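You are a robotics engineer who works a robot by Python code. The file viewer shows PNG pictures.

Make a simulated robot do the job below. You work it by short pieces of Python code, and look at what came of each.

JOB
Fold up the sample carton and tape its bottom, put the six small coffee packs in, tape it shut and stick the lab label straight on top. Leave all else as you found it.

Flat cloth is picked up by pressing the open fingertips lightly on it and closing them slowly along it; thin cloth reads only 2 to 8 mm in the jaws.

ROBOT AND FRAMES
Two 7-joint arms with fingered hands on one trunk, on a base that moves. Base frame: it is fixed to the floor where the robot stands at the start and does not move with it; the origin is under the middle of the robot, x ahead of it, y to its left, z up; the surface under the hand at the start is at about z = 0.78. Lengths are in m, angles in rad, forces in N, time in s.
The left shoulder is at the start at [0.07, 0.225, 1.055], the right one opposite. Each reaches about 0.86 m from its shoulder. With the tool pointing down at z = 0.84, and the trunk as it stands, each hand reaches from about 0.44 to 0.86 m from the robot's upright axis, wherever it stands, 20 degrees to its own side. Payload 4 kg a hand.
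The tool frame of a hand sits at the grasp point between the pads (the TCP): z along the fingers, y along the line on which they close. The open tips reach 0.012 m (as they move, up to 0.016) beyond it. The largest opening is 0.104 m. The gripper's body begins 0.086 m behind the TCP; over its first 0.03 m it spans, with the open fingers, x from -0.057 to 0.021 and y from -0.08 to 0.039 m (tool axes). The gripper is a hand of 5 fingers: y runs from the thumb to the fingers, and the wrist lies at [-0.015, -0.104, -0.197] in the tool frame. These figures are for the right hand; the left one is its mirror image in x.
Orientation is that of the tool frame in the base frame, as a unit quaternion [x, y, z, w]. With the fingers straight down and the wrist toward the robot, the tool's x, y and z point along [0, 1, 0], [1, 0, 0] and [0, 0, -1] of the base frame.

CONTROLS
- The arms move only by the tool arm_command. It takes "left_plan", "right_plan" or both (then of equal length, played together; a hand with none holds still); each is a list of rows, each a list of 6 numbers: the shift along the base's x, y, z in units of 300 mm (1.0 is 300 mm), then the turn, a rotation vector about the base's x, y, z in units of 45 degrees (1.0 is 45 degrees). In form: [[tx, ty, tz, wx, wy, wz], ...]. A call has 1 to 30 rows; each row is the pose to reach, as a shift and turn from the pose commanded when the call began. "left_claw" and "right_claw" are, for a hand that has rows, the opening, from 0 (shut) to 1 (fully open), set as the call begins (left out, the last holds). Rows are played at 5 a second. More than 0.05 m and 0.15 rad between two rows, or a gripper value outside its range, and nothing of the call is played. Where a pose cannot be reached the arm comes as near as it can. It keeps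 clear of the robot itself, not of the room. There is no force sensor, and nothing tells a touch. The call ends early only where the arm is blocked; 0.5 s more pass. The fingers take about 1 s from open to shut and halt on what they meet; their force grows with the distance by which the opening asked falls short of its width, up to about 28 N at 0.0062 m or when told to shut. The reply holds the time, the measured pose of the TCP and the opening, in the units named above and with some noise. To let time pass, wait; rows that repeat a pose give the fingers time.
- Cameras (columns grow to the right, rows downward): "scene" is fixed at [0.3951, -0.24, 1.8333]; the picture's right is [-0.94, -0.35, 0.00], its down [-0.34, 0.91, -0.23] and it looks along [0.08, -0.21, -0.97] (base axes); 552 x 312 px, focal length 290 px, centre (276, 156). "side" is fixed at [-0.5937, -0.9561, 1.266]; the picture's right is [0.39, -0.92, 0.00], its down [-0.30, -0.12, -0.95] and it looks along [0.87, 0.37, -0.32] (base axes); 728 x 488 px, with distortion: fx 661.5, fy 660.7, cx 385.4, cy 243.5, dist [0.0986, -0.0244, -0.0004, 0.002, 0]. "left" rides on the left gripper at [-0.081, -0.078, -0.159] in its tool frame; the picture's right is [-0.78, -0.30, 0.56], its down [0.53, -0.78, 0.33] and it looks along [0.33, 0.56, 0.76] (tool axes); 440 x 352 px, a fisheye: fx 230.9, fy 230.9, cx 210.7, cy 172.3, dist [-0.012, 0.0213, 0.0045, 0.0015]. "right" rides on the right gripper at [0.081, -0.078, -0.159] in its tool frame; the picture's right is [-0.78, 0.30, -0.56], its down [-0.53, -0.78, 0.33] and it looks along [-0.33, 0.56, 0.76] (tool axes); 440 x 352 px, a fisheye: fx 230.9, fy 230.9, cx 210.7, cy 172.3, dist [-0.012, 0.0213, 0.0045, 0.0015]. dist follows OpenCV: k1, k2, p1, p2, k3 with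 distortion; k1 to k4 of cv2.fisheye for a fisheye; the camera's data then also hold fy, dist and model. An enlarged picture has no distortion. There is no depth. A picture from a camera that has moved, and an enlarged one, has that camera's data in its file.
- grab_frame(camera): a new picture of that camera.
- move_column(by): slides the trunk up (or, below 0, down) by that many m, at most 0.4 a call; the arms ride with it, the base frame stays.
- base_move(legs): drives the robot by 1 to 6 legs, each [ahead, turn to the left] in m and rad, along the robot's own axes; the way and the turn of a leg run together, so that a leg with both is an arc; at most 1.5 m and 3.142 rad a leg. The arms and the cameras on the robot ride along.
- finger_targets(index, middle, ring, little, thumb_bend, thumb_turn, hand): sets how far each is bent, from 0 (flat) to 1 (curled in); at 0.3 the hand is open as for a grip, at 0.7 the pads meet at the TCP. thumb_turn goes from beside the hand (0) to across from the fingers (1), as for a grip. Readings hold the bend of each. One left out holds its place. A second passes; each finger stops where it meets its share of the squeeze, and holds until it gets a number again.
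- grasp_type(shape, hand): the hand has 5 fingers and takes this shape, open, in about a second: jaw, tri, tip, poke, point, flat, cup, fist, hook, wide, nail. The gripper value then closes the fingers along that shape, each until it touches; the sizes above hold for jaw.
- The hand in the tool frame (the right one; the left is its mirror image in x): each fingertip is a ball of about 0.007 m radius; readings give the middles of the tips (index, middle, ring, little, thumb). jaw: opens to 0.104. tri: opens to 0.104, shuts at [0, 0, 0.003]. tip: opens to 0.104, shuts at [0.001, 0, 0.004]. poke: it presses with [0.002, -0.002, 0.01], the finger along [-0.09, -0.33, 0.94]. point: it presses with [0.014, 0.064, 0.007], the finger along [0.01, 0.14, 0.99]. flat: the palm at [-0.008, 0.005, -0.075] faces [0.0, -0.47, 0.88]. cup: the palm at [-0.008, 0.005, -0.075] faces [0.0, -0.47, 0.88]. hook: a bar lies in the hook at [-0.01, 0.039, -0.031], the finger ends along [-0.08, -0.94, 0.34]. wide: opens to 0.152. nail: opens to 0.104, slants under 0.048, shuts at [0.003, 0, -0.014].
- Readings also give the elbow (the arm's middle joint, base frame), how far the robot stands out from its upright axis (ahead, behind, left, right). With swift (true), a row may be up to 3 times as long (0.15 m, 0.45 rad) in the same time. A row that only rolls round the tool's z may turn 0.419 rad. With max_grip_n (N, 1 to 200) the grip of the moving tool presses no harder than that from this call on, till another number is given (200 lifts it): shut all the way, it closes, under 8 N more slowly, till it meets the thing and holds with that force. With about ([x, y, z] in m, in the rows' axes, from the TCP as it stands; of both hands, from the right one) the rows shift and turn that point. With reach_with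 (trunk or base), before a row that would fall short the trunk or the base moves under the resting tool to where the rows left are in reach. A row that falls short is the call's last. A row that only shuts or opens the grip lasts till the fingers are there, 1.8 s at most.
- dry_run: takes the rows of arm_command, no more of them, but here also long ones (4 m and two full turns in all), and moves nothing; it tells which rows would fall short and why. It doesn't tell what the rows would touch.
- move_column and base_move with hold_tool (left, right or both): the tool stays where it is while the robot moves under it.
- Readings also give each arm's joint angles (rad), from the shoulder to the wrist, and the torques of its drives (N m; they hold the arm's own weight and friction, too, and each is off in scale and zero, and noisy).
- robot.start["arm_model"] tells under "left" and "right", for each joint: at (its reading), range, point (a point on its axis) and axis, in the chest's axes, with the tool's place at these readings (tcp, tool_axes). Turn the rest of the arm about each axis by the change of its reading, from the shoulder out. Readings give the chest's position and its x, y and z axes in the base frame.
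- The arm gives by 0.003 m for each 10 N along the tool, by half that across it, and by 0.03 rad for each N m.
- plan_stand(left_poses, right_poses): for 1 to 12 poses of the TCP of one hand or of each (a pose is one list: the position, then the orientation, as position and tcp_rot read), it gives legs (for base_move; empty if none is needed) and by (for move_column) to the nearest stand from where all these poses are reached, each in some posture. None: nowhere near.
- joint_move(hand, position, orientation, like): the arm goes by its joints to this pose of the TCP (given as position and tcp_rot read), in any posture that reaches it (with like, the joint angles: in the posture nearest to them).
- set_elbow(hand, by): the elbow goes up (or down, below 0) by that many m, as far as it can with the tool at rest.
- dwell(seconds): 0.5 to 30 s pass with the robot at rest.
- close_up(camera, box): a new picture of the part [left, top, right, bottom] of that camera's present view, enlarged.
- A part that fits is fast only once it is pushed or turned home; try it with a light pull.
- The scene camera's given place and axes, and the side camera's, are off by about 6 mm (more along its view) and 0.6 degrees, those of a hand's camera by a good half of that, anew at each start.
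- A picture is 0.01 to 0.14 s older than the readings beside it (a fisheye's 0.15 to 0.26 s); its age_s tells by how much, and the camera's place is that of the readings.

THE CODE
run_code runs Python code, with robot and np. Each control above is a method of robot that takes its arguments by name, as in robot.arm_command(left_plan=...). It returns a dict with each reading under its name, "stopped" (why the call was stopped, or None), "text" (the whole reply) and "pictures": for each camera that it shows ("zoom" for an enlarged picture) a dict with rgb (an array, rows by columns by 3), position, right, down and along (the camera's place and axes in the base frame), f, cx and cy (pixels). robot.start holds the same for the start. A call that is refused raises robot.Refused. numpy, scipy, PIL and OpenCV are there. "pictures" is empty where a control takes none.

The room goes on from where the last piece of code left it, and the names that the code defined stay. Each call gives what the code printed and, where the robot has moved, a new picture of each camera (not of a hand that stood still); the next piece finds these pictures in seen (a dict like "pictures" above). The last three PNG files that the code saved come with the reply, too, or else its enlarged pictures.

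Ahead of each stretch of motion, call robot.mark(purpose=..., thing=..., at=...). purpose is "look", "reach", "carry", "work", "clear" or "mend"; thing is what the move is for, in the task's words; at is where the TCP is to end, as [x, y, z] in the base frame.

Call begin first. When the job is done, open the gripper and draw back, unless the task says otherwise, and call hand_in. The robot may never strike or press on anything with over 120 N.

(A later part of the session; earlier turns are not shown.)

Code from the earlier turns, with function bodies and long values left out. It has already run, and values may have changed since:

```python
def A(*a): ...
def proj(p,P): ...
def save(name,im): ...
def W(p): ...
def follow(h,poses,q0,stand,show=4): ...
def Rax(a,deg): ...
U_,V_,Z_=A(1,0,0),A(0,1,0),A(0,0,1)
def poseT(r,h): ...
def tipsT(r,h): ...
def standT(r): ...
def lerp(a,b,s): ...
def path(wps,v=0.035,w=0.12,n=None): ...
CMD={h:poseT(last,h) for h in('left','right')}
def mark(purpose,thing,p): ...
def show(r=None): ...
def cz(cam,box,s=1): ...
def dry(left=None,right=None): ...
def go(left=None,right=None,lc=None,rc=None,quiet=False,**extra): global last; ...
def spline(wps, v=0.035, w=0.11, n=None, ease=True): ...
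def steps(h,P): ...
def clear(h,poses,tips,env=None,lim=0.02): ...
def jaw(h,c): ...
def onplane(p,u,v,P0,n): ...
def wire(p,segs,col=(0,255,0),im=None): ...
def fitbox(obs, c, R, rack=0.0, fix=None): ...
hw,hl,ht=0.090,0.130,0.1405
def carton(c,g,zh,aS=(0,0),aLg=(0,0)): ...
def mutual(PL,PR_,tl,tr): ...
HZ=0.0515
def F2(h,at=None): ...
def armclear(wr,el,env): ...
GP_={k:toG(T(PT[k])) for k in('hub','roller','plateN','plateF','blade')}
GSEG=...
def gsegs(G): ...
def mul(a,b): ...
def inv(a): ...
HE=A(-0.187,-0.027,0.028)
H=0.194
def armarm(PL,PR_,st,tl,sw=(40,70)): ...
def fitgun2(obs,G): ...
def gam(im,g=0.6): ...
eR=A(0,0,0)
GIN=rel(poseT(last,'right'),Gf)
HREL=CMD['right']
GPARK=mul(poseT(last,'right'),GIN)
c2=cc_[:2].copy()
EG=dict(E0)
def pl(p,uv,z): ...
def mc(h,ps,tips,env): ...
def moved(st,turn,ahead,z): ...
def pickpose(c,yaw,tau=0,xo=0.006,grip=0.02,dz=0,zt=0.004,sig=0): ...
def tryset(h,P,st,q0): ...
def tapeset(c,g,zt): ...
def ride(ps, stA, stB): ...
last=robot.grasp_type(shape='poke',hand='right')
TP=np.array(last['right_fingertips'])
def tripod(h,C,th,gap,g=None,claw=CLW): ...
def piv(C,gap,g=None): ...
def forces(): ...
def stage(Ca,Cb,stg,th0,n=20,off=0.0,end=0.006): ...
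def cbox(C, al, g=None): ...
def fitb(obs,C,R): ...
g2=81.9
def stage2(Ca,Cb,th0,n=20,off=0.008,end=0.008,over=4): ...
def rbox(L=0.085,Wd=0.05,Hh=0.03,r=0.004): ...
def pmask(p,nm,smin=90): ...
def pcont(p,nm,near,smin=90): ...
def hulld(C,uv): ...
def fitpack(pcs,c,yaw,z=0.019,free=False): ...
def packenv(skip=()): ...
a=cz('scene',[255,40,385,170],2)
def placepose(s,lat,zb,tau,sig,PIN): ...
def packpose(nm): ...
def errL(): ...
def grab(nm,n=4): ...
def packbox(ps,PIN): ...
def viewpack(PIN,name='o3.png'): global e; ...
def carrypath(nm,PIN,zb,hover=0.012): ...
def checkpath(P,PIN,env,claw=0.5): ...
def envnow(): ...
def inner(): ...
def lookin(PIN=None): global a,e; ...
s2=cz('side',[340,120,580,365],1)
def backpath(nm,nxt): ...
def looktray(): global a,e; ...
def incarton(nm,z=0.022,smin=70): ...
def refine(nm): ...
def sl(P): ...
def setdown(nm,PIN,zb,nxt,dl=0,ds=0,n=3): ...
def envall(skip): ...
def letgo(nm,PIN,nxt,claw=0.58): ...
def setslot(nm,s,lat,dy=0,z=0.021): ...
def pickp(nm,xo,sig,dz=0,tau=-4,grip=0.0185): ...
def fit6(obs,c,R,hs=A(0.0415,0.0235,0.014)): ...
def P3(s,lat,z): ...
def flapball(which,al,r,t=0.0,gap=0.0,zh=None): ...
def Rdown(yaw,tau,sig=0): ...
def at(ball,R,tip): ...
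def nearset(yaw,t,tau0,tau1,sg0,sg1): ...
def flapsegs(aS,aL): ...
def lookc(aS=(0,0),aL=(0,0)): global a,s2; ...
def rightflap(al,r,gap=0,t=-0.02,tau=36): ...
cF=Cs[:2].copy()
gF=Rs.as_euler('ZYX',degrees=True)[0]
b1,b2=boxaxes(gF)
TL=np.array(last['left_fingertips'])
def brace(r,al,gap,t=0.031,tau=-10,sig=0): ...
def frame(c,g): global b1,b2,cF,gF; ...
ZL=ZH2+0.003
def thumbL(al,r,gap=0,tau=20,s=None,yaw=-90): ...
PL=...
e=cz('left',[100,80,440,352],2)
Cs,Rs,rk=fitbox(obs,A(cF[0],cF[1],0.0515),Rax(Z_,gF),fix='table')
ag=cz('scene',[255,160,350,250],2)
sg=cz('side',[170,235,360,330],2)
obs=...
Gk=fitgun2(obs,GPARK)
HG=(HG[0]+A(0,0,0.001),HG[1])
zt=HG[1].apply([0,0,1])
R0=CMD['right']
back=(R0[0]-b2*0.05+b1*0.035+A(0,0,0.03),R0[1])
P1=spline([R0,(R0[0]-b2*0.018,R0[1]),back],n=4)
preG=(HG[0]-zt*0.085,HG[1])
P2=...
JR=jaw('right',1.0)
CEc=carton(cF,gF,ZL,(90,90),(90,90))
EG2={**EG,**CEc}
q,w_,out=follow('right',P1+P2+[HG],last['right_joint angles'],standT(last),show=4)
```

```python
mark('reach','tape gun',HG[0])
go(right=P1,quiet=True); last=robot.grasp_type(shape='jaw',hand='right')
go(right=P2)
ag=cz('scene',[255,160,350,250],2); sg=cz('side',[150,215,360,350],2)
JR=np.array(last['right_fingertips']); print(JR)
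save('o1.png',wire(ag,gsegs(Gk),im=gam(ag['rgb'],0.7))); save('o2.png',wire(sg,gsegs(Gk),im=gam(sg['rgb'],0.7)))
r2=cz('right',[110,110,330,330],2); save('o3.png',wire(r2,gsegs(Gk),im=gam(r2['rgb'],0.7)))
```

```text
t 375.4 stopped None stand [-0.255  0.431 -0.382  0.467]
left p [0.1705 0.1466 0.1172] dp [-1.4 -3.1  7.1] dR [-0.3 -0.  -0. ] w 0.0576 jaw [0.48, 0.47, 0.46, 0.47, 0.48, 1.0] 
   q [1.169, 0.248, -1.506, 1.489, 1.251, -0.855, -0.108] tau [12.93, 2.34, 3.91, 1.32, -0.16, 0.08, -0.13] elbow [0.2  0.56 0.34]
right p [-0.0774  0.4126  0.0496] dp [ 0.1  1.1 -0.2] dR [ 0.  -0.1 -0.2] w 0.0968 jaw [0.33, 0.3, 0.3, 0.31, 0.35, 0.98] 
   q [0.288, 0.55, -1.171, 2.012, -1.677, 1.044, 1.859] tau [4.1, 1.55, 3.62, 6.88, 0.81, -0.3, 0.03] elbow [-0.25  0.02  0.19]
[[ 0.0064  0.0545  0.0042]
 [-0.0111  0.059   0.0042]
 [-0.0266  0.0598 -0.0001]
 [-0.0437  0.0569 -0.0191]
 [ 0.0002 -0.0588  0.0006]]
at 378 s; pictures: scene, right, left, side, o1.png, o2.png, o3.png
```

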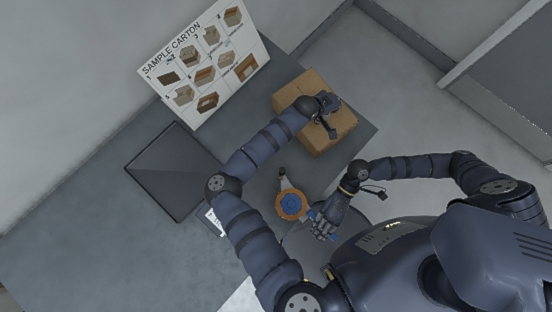

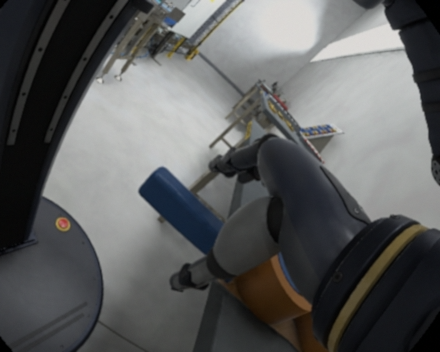

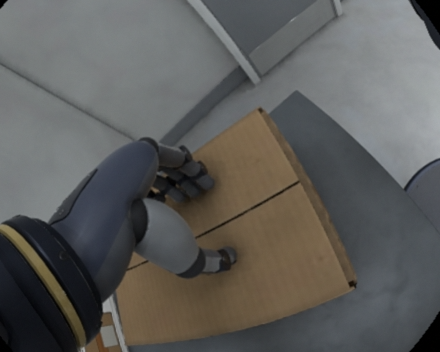

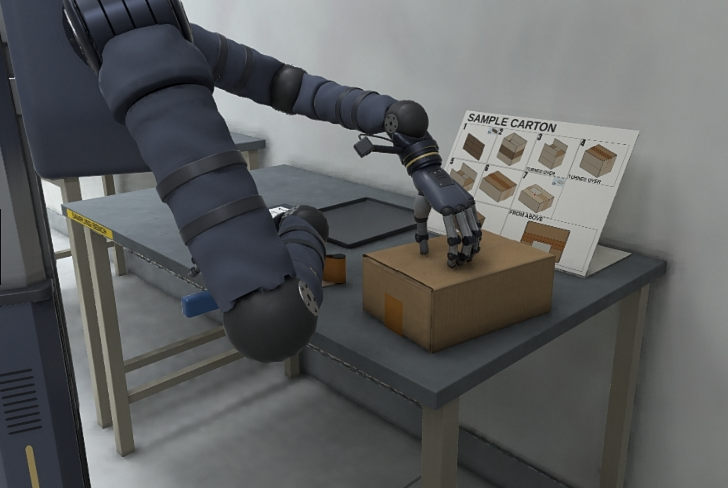

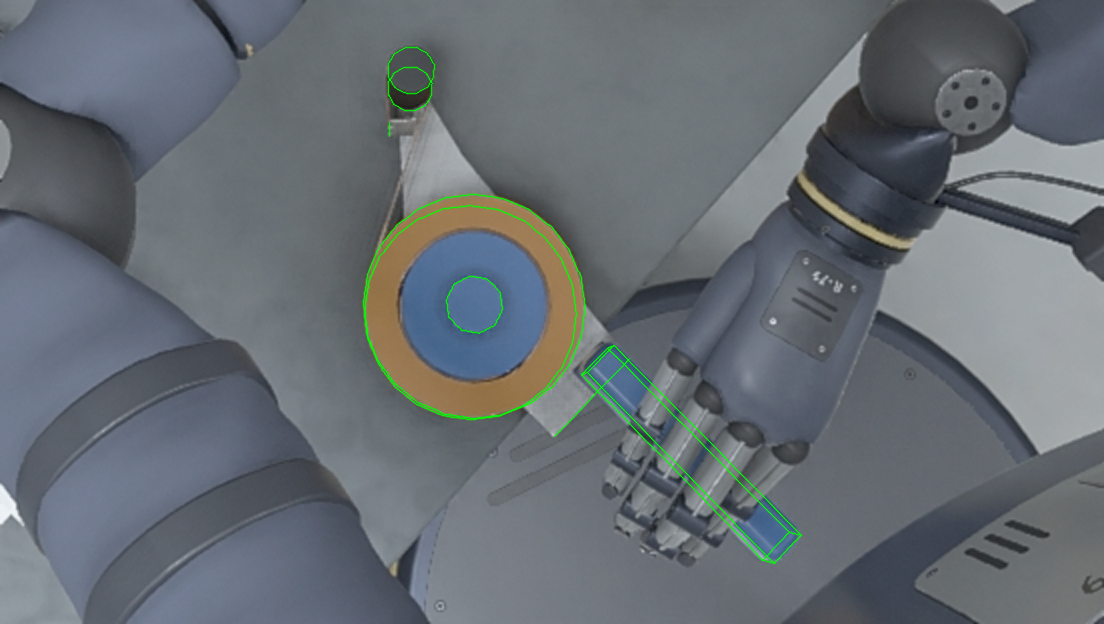

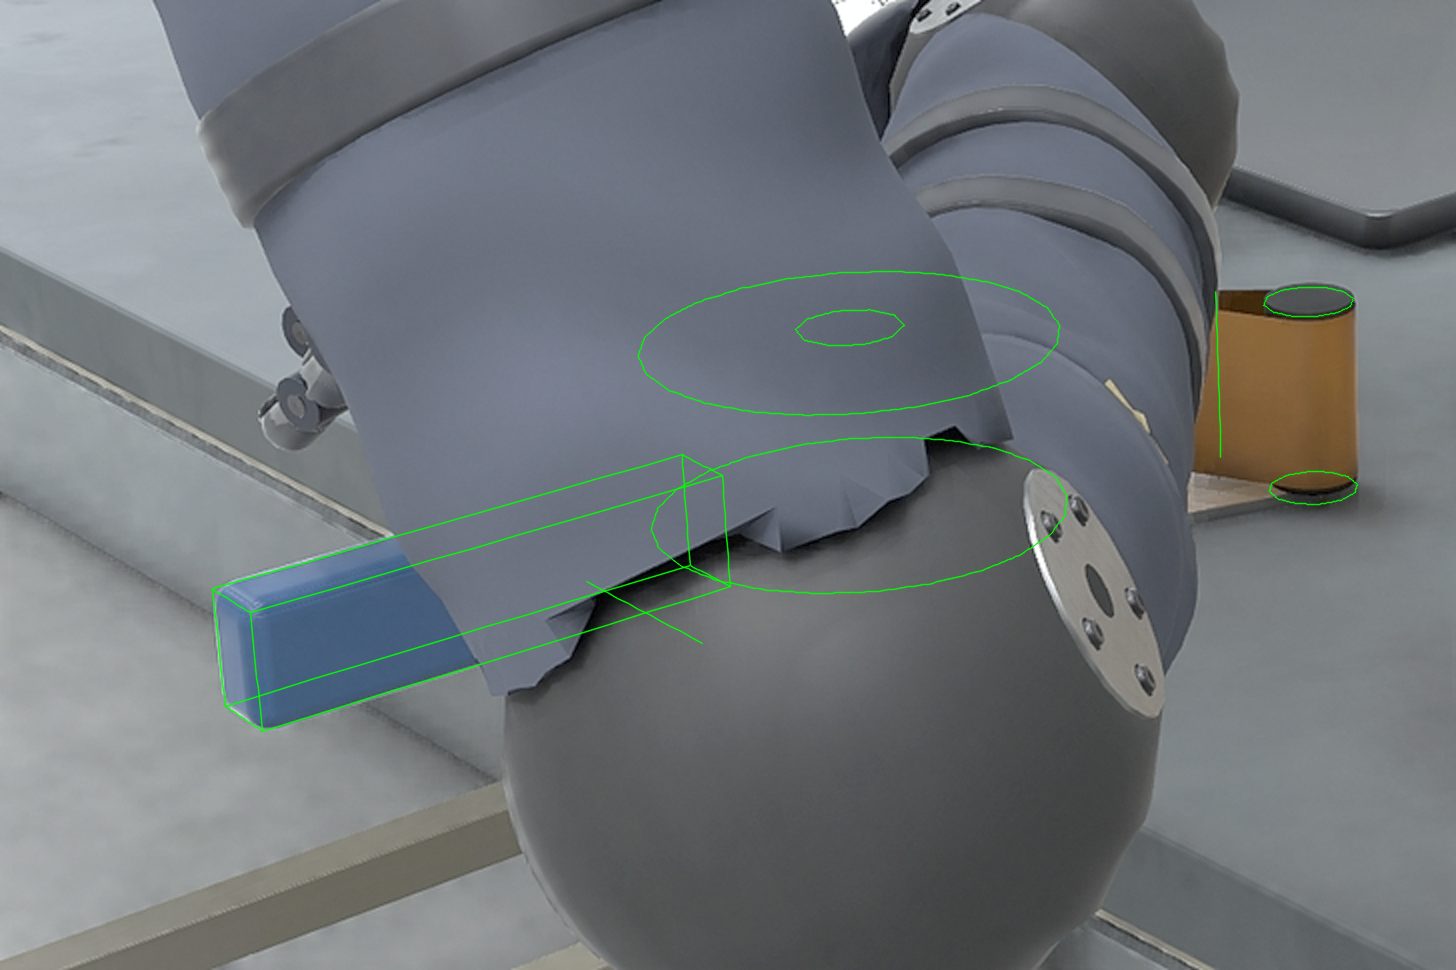

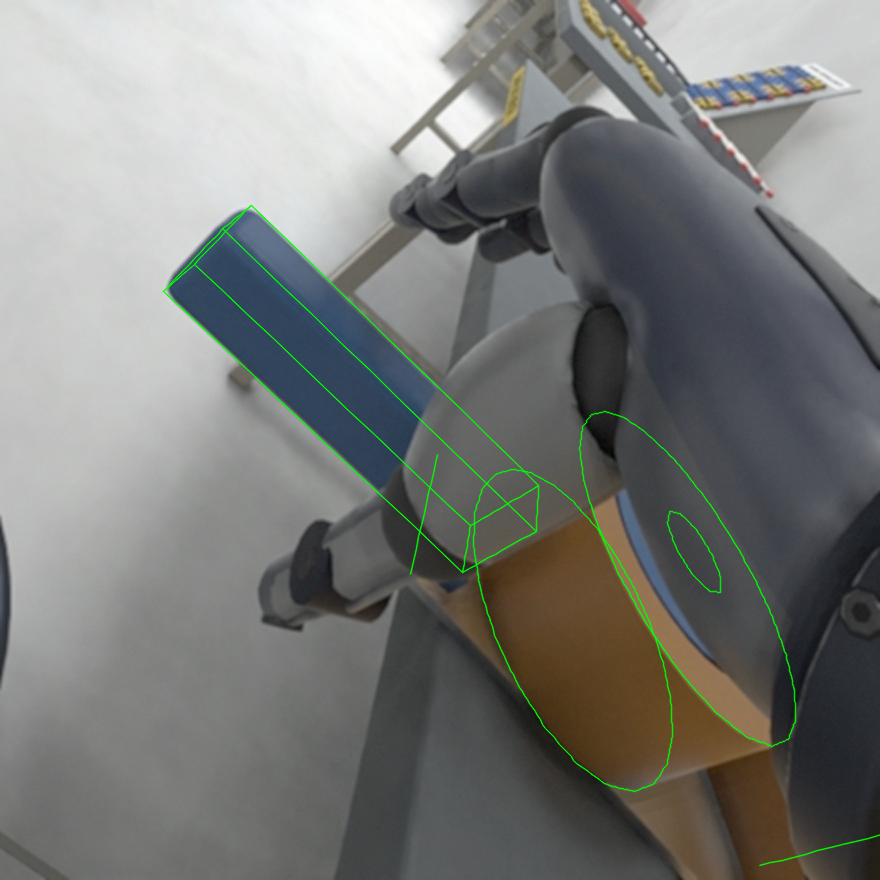

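```python
go(right=spline([CMD['right'],(HG[0]-zt*0.03,HG[1]),HG],n=6),quiet=True); print((poseT(last,'right')[0]-HG[0])*1000)
last=robot.finger_targets(index=1,middle=1,ring=1,little=1,hand='right'); print(last['right_bend'],last['time'])
r2=cz('right',[110,90,330,310],2); save('o3.png',wire(r2,gsegs(Gk),im=gam(r2['rgb'],0.7)))
ag=cz('scene',[255,160,350,250],2); save('o1.png',wire(ag,gsegs(Gk),im=gam(ag['rgb'],0.7)))
```

```text
[1.5055 0.1384 1.1137]
[0.7, 0.73, 0.72, 0.7, 0.35, 0.98] 382.5
at 382 s; pictures: scene, right, side, o3.png, o1.png
```

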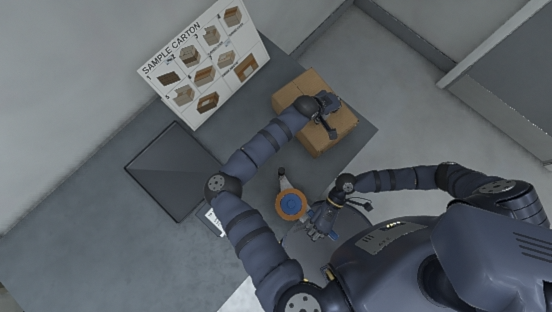

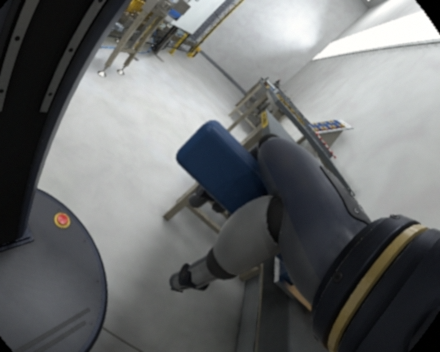

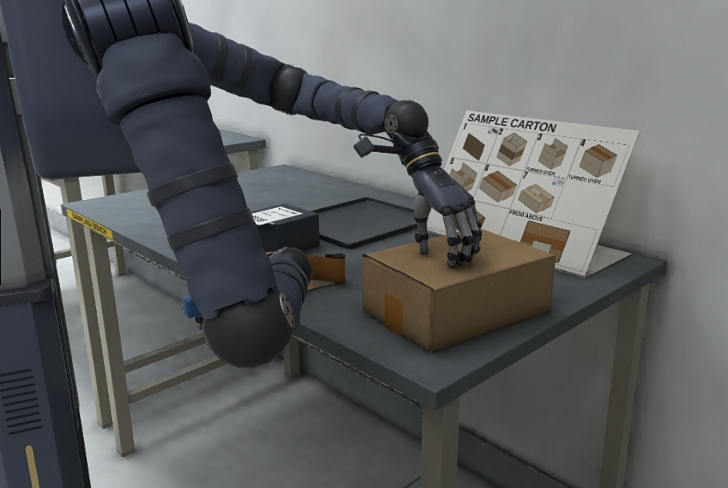

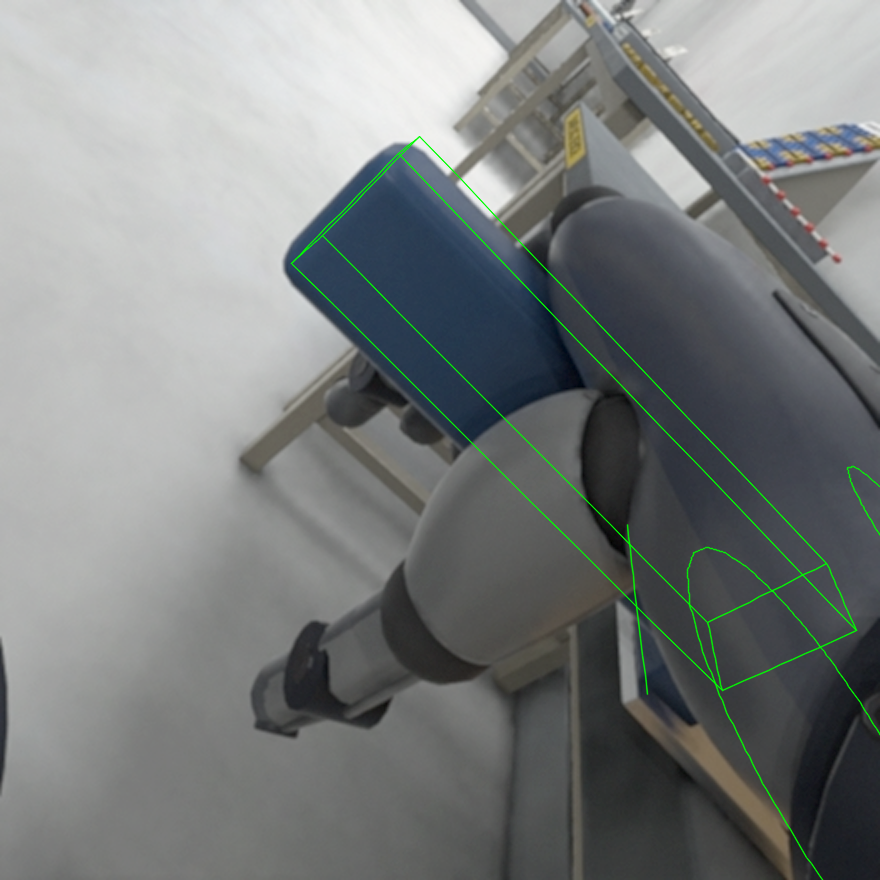

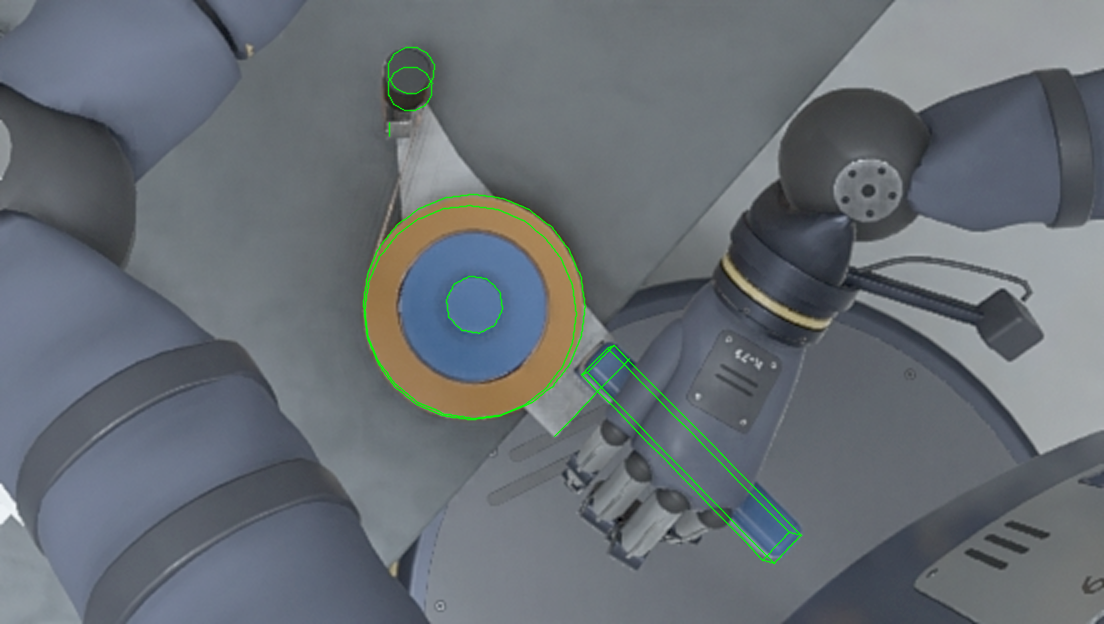

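```python
last=robot.finger_targets(thumb_bend=0.8,hand='right'); show(); print(np.array(last['right_fingertips']))
r2=cz('right',[110,90,330,310],2); save('o3.png',wire(r2,gsegs(Gk),im=gam(r2['rgb'],0.7)))
ag=cz('scene',[255,160,350,250],2); save('o1.png',wire(ag,gsegs(Gk),im=gam(ag['rgb'],0.7)))
```

```text
t 383.8 stopped None stand [-0.255  0.431 -0.382  0.467]
left p [0.1705 0.1466 0.1172] dp [-1.4 -3.1  7.1] dR [-0.3 -0.  -0. ] w 0.0579 jaw [0.48, 0.47, 0.46, 0.47, 0.48, 1.0] 
   q [1.169, 0.248, -1.506, 1.489, 1.251, -0.855, -0.108] tau [12.65, 2.35, 4.35, 1.44, -0.19, 0.02, -0.1] elbow [0.2  0.56 0.34]
right p [-0.0818  0.4484 -0.0269] dp [ 0.4  0.1 -0.3] dR [-0.2 -0.2 -0.2] w 0.0004 fingers [0.62, 0.92, 0.9, 0.85, 0.75, 0.99] 
   q [0.222, 0.424, -1.236, 1.761, -1.71, 0.965, 1.686] tau [3.2, -1.26, 2.89, 6.39, 0.93, -0.15, -0.07] elbow [-0.24  0.06  0.17]
[[ 0.0104  0.0104  0.0063]
 [-0.0101 -0.017  -0.0431]
 [-0.0237 -0.0237 -0.0413]
 [-0.0332 -0.0202 -0.0357]
 [ 0.0073  0.0023 -0.0002]]
at 384 s; pictures: scene, right, side, o3.png, o1.png
```

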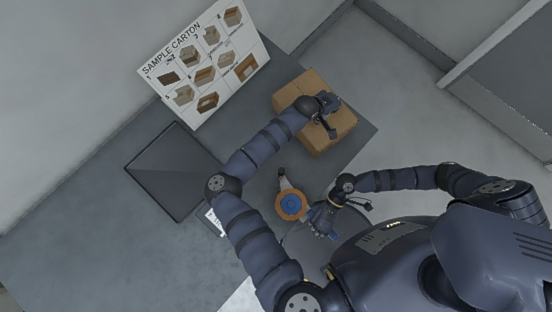

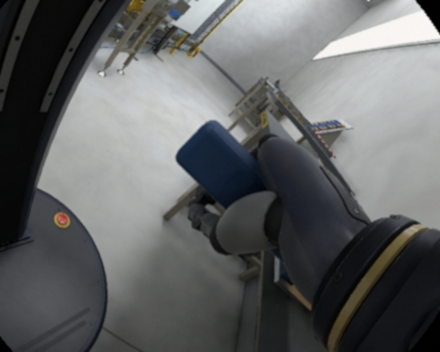

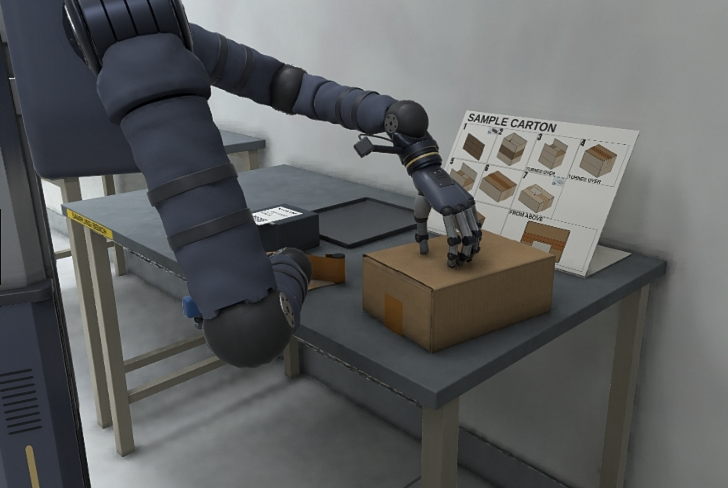

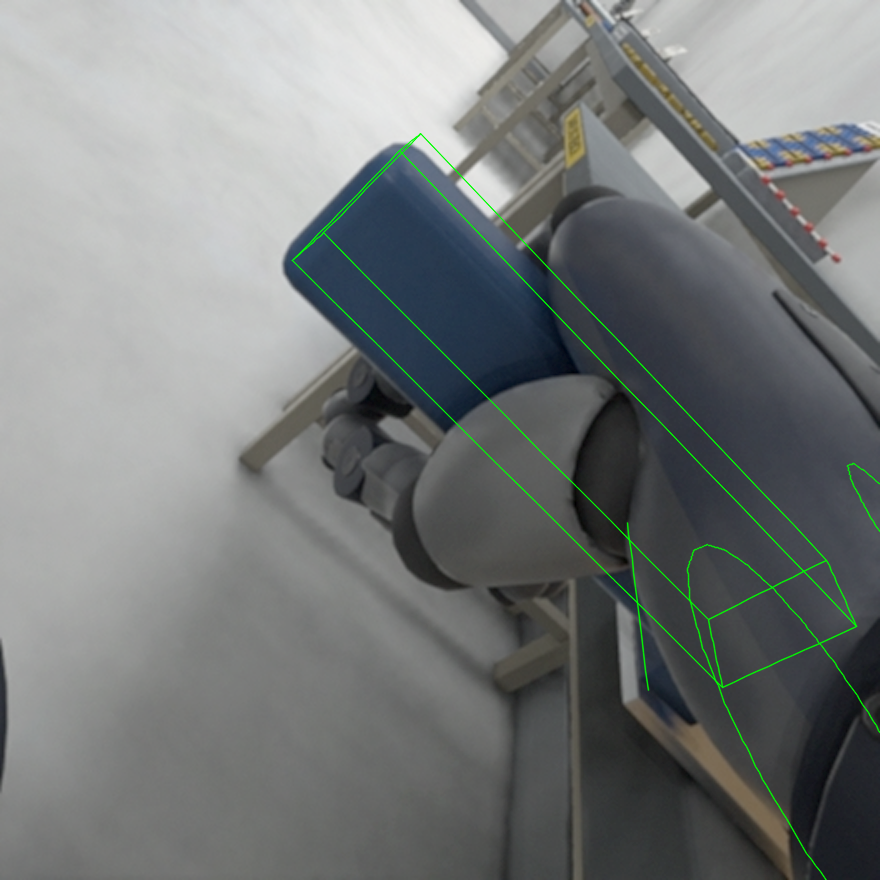

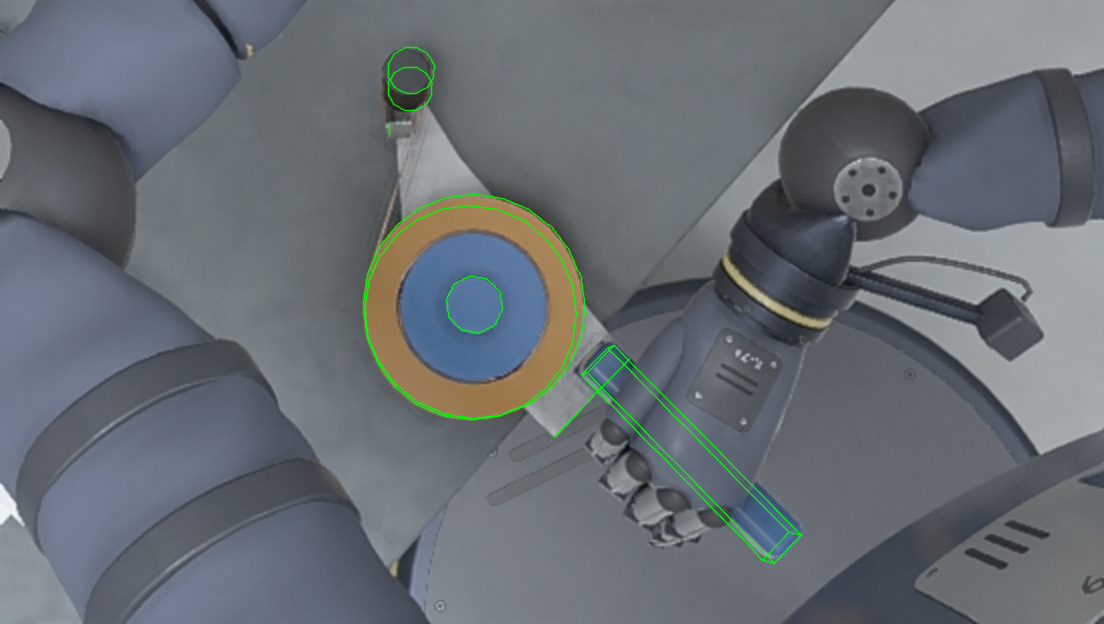

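```python
mark('mend','tape gun',HG[0])
last=robot.finger_targets(thumb_bend=0.52,hand='right'); print(last['right_bend'],last['time'])
last=robot.finger_targets(index=1,hand='right'); print(last['right_bend'],last['time']); print(np.array(last['right_fingertips']))
```

```text
[0.7, 0.94, 0.93, 0.9, 0.55, 0.97] 385.5
[0.7, 0.94, 0.93, 0.9, 0.55, 0.97] 386.6
[[ 0.0054  0.0081  0.0026]
 [-0.0101 -0.0168 -0.0462]
 [-0.024  -0.02   -0.0501]
 [-0.0344 -0.0201 -0.0479]
 [ 0.0064 -0.0309  0.0025]]
at 387 s; pictures: scene, right, side
```

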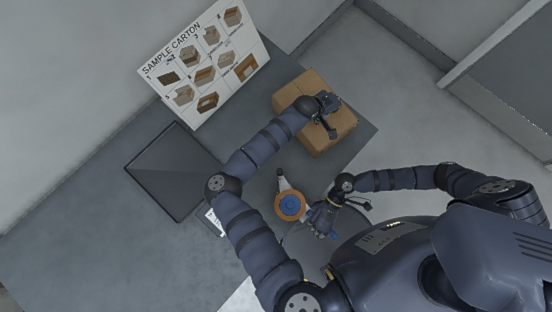

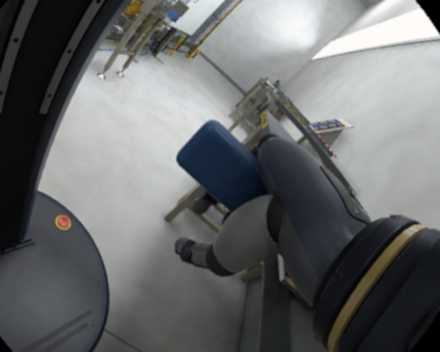

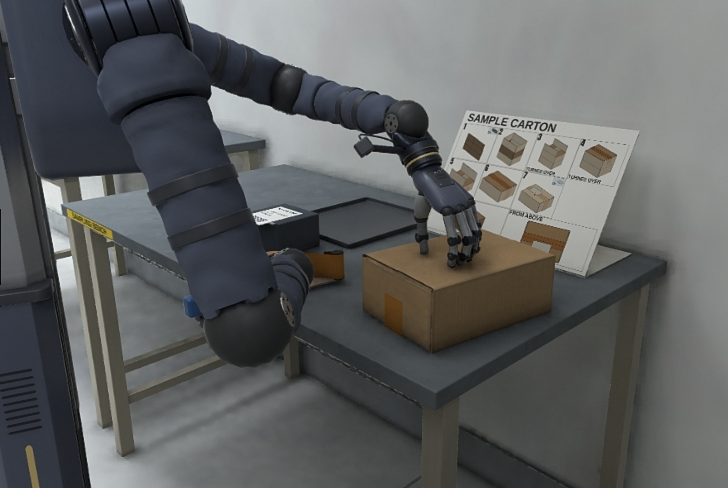

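```python
r2=cz('right',[160,150,290,280],2); save('o3.png',gam(r2['rgb'],0.55))
ag=cz('scene',[295,200,350,250],2); save('o1.png',gam(ag['rgb'],0.6))
sg=cz('side',[165,280,235,340],1); save('o2.png',gam(sg['rgb'],0.6))
print(last['text'])
```

```text
time: 386.6
left_position: [0.368, -0.6477, 0.8971]
left_tcp_rot: [0.966, -0.259, 0.0, 0.003]
left_grip_width: 0.0579
left_shape: jaw
left_bend: [0.48, 0.47, 0.46, 0.47, 0.48, 1.0]
left_fingertips: [[-0.0062, 0.0361, 0.0043], [0.011, 0.037, 0.0027], [0.028, 0.0388, 0.0007], [0.0422, 0.0405, -0.0119], [0.0003, -0.0345, 0.0028]]
left_joint angles: [1.171, 0.248, -1.506, 1.489, 1.251, -0.855, -0.108]
left_joint torques: [13.45, 2.56, 3.77, 1.15, -0.24, 0.05, -0.11]
left_elbow: [0.5515, -0.2763, 1.1206]
right_position: [0.2505, -0.2722, 0.7535]
right_tcp_rot: [0.073, 0.972, 0.222, 0.038]
right_grip_width: 0.0236
right_shape: fingers
right_bend: [0.7, 0.94, 0.93, 0.9, 0.55, 0.97]
right_fingertips: [[0.0054, 0.0081, 0.0026], [-0.0101, -0.0168, -0.0462], [-0.024, -0.02, -0.0501], [-0.0344, -0.0201, -0.0479], [0.0064, -0.0309, 0.0025]]
right_joint angles: [0.225, 0.417, -1.234, 1.749, -1.698, 0.974, 1.686]
right_joint torques: [4.45, -3.4, 3.99, 8.45, 1.04, -0.31, -0.47]
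right_elbow: [-0.0491, -0.5714, 0.9471]
trunk travel left (down, up): [-0.741, 0.199]
robot x, y, heading: [0.0818, -0.2278, -0.769]
stands out: [0.564, 0.27, 0.35, 0.411]
chest position: [0.0829, -0.2229, 1.2466]
chest axes: [[0.7171, -0.697, 0.0006], [0.697, 0.7171, -0.0002], [-0.0003, 0.0005, 1.0]]
at 387 s; pictures: o3.png, o1.png, o2.png
```

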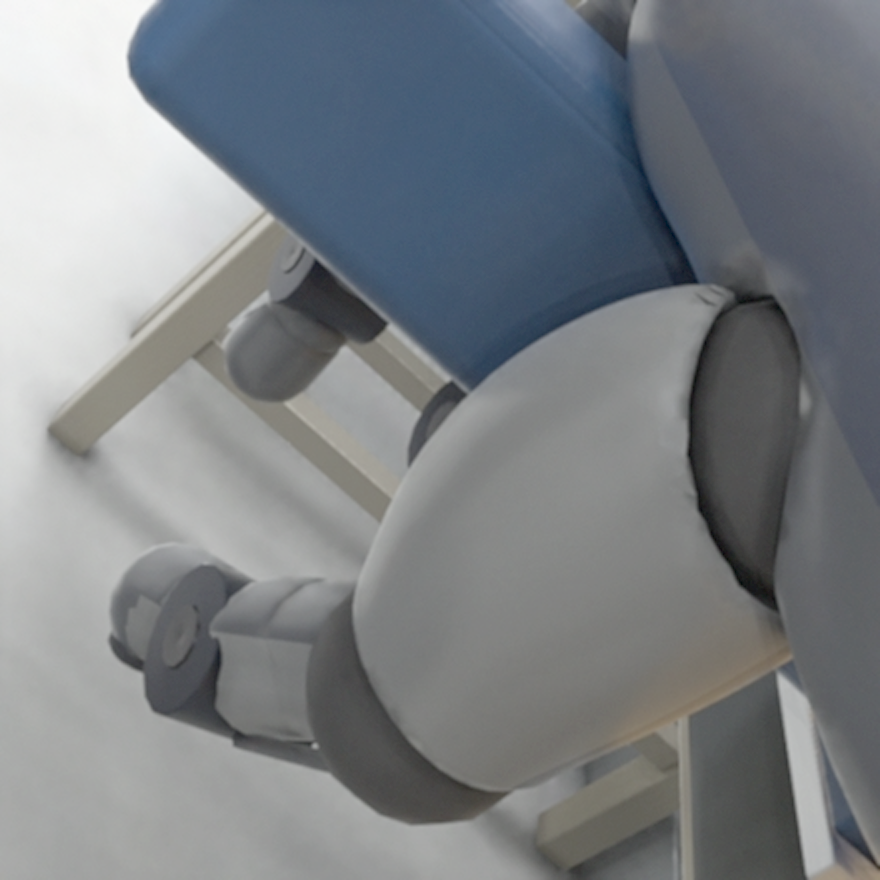

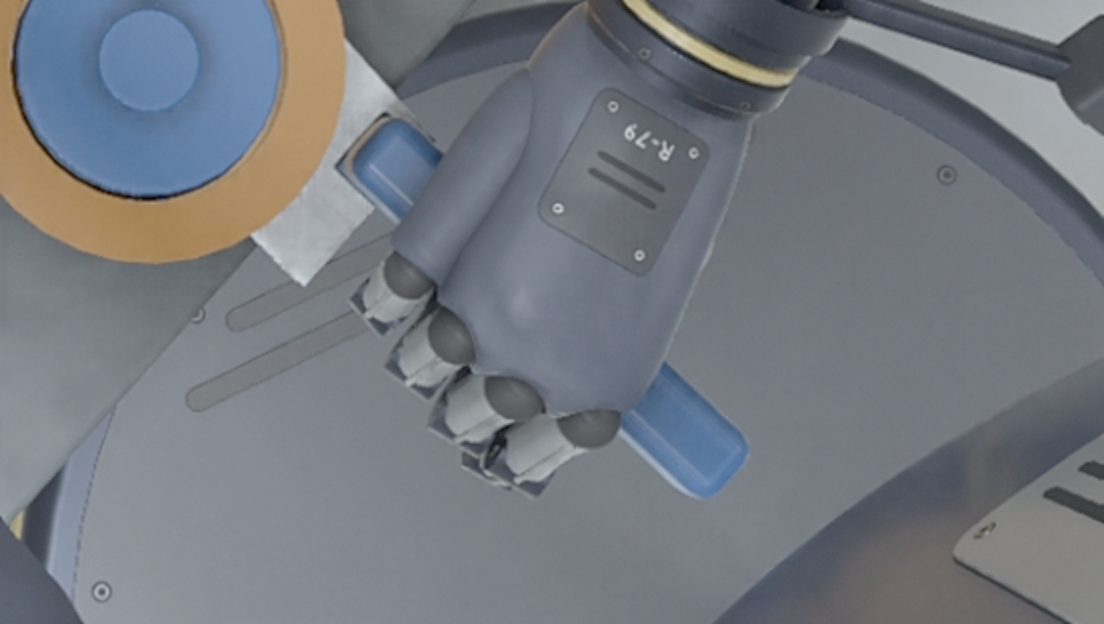

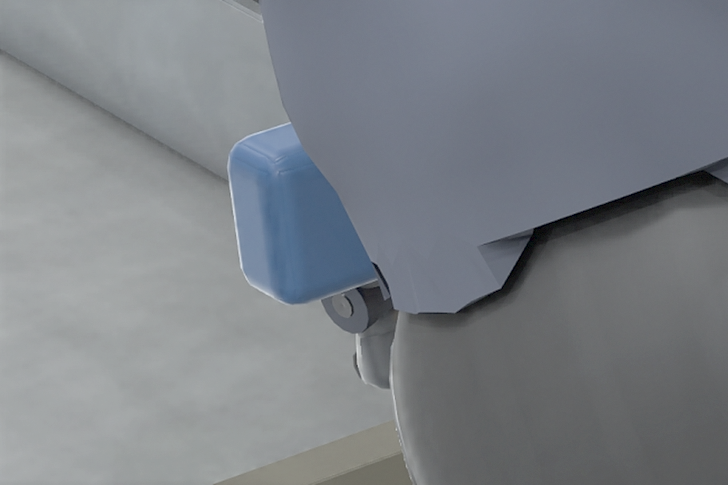

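```python
import inspect
print(GIN[0], GIN[1].as_matrix().round(3)); print(GP_); print(eR, H, c2, g2, hw, hl, HZ)
print(last['text'])
```

```text
[-0.1351 -0.0239 -0.0338] [[-0.959 -0.277 -0.059]
 [-0.274  0.853  0.444]
 [-0.072  0.442 -0.894]]
{'hub': array([0.   , 0.   , 0.057]), 'roller': array([ 0.1053, -0.0597,  0.0548]), 'plateN': array([-0.074 , -0.0419,  0.003 ]), 'plateF': array([-0.0746,  0.0134,  0.0023]), 'blade': array([ 0.094 , -0.0336,  0.0533])}
[0. 0. 0.] 0.194 [0.1826 0.1756] 81.9 0.09 0.13 0.0515
time: 386.6
left_position: [0.368, -0.6477, 0.8971]
left_tcp_rot: [0.966, -0.259, 0.0, 0.003]
left_grip_width: 0.0579
left_shape: jaw
left_bend: [0.48, 0.47, 0.46, 0.47, 0.48, 1.0]
left_fingertips: [[-0.0062, 0.0361, 0.0043], [0.011, 0.037, 0.0027], [0.028, 0.0388, 0.0007], [0.0422, 0.0405, -0.0119], [0.0003, -0.0345, 0.0028]]
left_joint angles: [1.171, 0.248, -1.506, 1.489, 1.251, -0.855, -0.108]
left_joint torques: [13.45, 2.56, 3.77, 1.15, -0.24, 0.05, -0.11]
left_elbow: [0.5515, -0.2763, 1.1206]
right_position: [0.2505, -0.2722, 0.7535]
right_tcp_rot: [0.073, 0.972, 0.222, 0.038]
right_grip_width: 0.0236
right_shape: fingers
right_bend: [0.7, 0.94, 0.93, 0.9, 0.55, 0.97]
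right_fingertips: [[0.0054, 0.0081, 0.0026], [-0.0101, -0.0168, -0.0462], [-0.024, -0.02, -0.0501], [-0.0344, -0.0201, -0.0479], [0.0064, -0.0309, 0.0025]]
right_joint angles: [0.225, 0.417, -1.234, 1.749, -1.698, 0.974, 1.686]
right_joint torques: [4.45, -3.4, 3.99, 8.45, 1.04, -0.31, -0.47]
right_elbow: [-0.0491, -0.5714, 0.9471]
trunk travel left (down, up): [-0.741, 0.199]
robot x, y, heading: [0.0818, -0.2278, -0.769]
stands out: [0.564, 0.27, 0.35, 0.411]
chest position: [0.0829, -0.2229, 1.2466]
chest axes: [[0.7171, -0.697, 0.0006], [0.697, 0.7171, -0.0002], [-0.0003, 0.0005, 1.0]]
at 387 s; pictures: none, as the robot has not moved
```

```python
pS=robot.close_up(camera='scene',box=[255,160,350,250])['pictures']['zoom']
pD=robot.close_up(camera='side',box=[150,215,380,350])['pictures']['zoom']
pR=robot.grab_frame(camera='right')['pictures']['right']
from PIL import Image
Image.fromarray(pS['rgb']).save('a.png'); Image.fromarray(pD['rgb']).save('b.png'); Image.fromarray(pR['rgb']).resize((880,704),Image.LANCZOS).save('c.png')
```

```text
at 387 s; pictures: a.png, b.png, c.png
```

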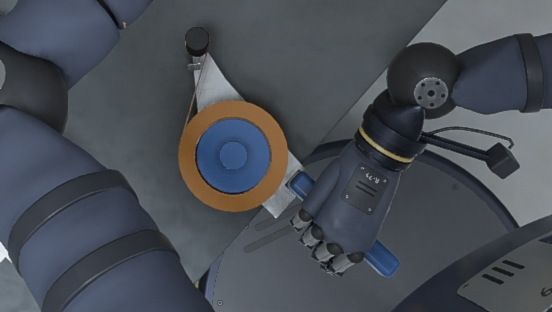

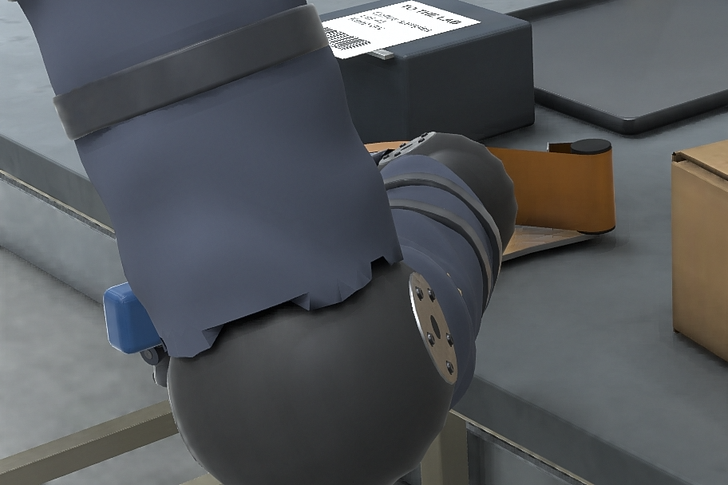

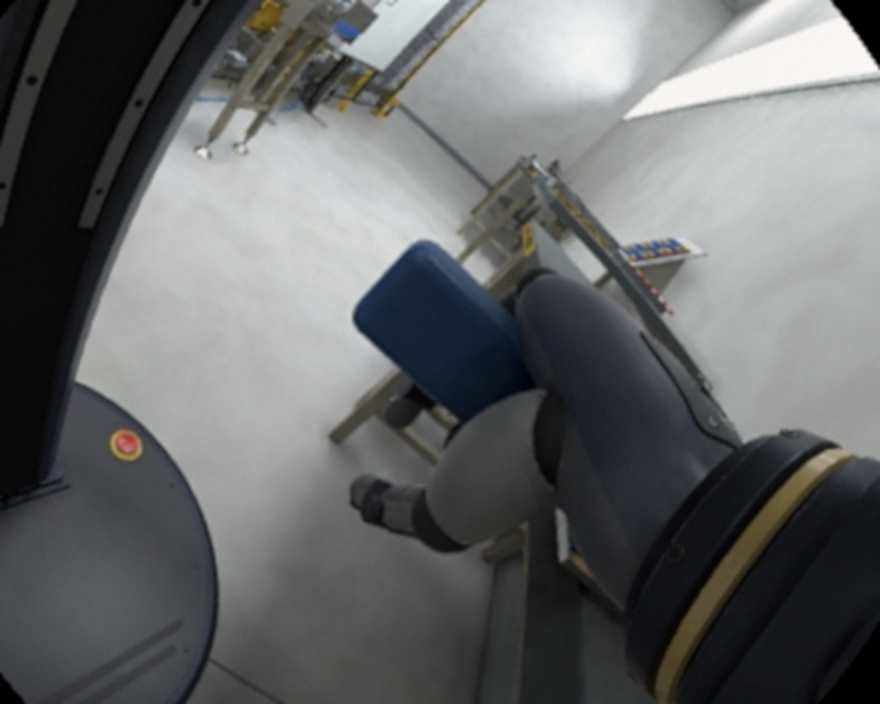

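```python
a=cz('scene',[255,160,350,250],2)
Gn=mul(poseT(last,'right'),GIN)
im=wire(a,gsegs(Gn),im=gam(a['rgb'],0.8)); save('a.png',im); save('b.png',gam(a['rgb'],0.8))
print(a['rgb'].shape, {k:proj(a,W(Gn[0]+Gn[1].apply(v))).round(0) for k,v in GP_.items()}, HE, GSEG[-12:])
print(HG, Gk)
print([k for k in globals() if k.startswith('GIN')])
```

```text
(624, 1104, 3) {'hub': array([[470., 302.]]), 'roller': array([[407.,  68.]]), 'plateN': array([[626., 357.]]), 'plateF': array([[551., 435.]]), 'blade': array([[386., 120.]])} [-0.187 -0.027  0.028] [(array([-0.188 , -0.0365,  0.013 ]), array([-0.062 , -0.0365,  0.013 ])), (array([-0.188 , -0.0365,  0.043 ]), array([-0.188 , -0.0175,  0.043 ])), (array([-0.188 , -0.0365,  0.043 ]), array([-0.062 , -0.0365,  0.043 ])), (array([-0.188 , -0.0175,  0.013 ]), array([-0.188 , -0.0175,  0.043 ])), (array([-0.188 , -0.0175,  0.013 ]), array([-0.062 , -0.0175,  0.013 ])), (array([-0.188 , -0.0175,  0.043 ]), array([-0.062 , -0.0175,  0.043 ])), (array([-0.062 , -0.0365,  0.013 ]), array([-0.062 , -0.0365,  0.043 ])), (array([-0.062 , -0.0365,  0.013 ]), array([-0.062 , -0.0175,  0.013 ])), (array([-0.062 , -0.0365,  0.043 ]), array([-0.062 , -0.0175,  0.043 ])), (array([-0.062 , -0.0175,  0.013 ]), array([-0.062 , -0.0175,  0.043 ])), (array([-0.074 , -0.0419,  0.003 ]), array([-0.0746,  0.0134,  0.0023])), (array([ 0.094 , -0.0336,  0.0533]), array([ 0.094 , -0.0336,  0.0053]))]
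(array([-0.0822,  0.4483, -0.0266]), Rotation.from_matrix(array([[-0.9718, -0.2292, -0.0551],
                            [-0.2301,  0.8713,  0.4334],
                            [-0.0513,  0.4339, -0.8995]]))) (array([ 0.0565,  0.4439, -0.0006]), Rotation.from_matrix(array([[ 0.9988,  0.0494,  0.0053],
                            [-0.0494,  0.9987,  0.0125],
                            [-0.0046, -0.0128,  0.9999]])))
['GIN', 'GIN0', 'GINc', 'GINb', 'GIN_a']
at 387 s; pictures: a.png, b.png
```

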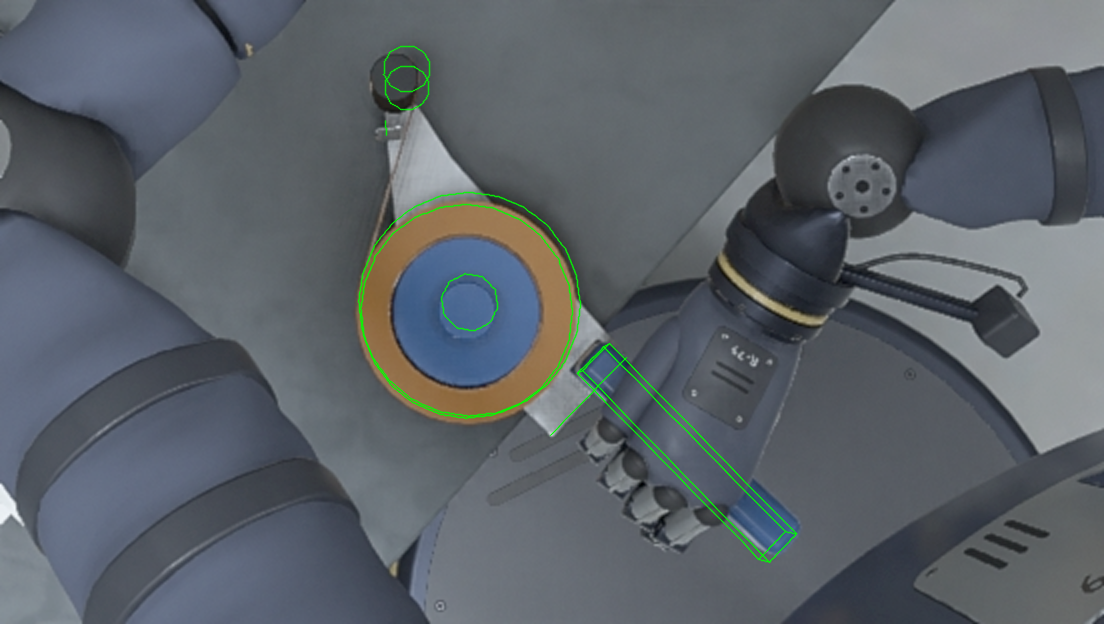

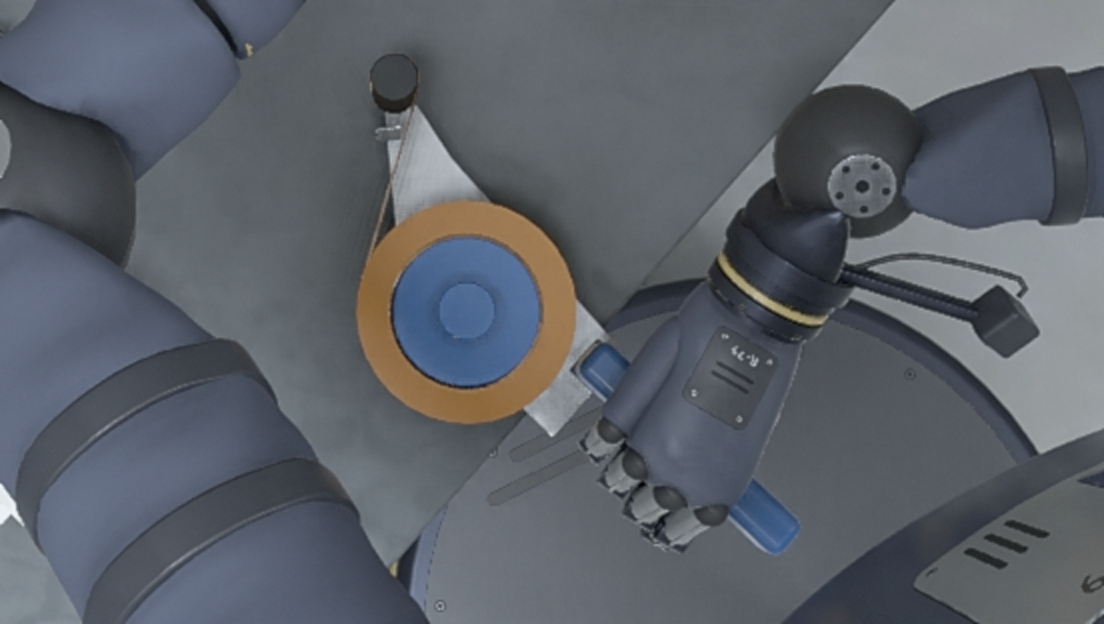

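```python
mark('reach','tape gun',HG[0])
r=robot.finger_targets(index=1.0,hand='right'); last=r
print(r['right_bend'],r['right_fingertips'],r['stopped'],r['time'])
```

```text
[0.78, 0.94, 0.93, 0.9, 0.55, 0.97] [[0.0052, -0.0118, -0.0077], [-0.0101, -0.0168, -0.0462], [-0.024, -0.02, -0.0501], [-0.0337, -0.0198, -0.0488], [0.0064, -0.0309, 0.0025]] None 387.6
at 388 s; pictures: scene, right, side
```

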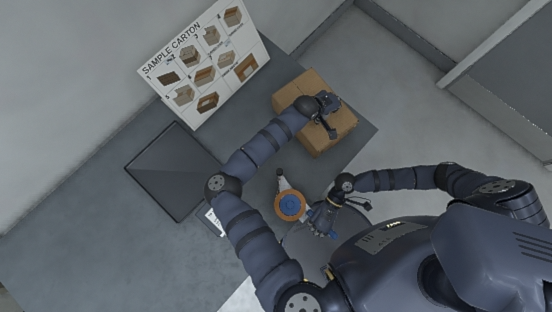

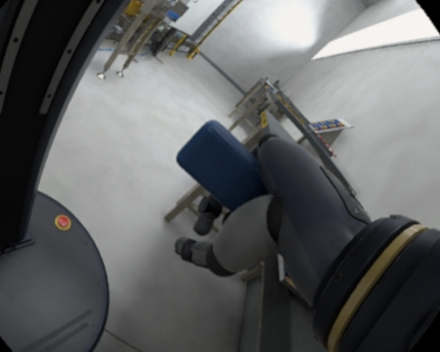

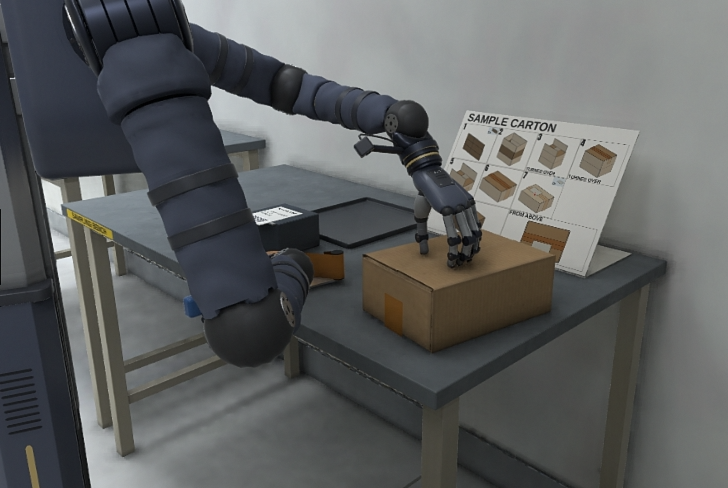

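```python
r=robot.grab_frame(camera='right'); print(r.keys()); print(r['text'][:600])
r=robot.dry_run(right_plan=[[0,0,0,0,0,0]]); print(r['text'])
```

```text
dict_keys(['stopped', 'text', 'taken', 'pictures'])
taken
every row is in reach
right fingertips at the last pose, as now bent (base frame): [[0.241, -0.286, 0.755], [0.251, -0.309, 0.788], [0.264, -0.316, 0.79], [0.274, -0.316, 0.79], [0.239, -0.298, 0.737]]
at 388 s; pictures: scene, side
```

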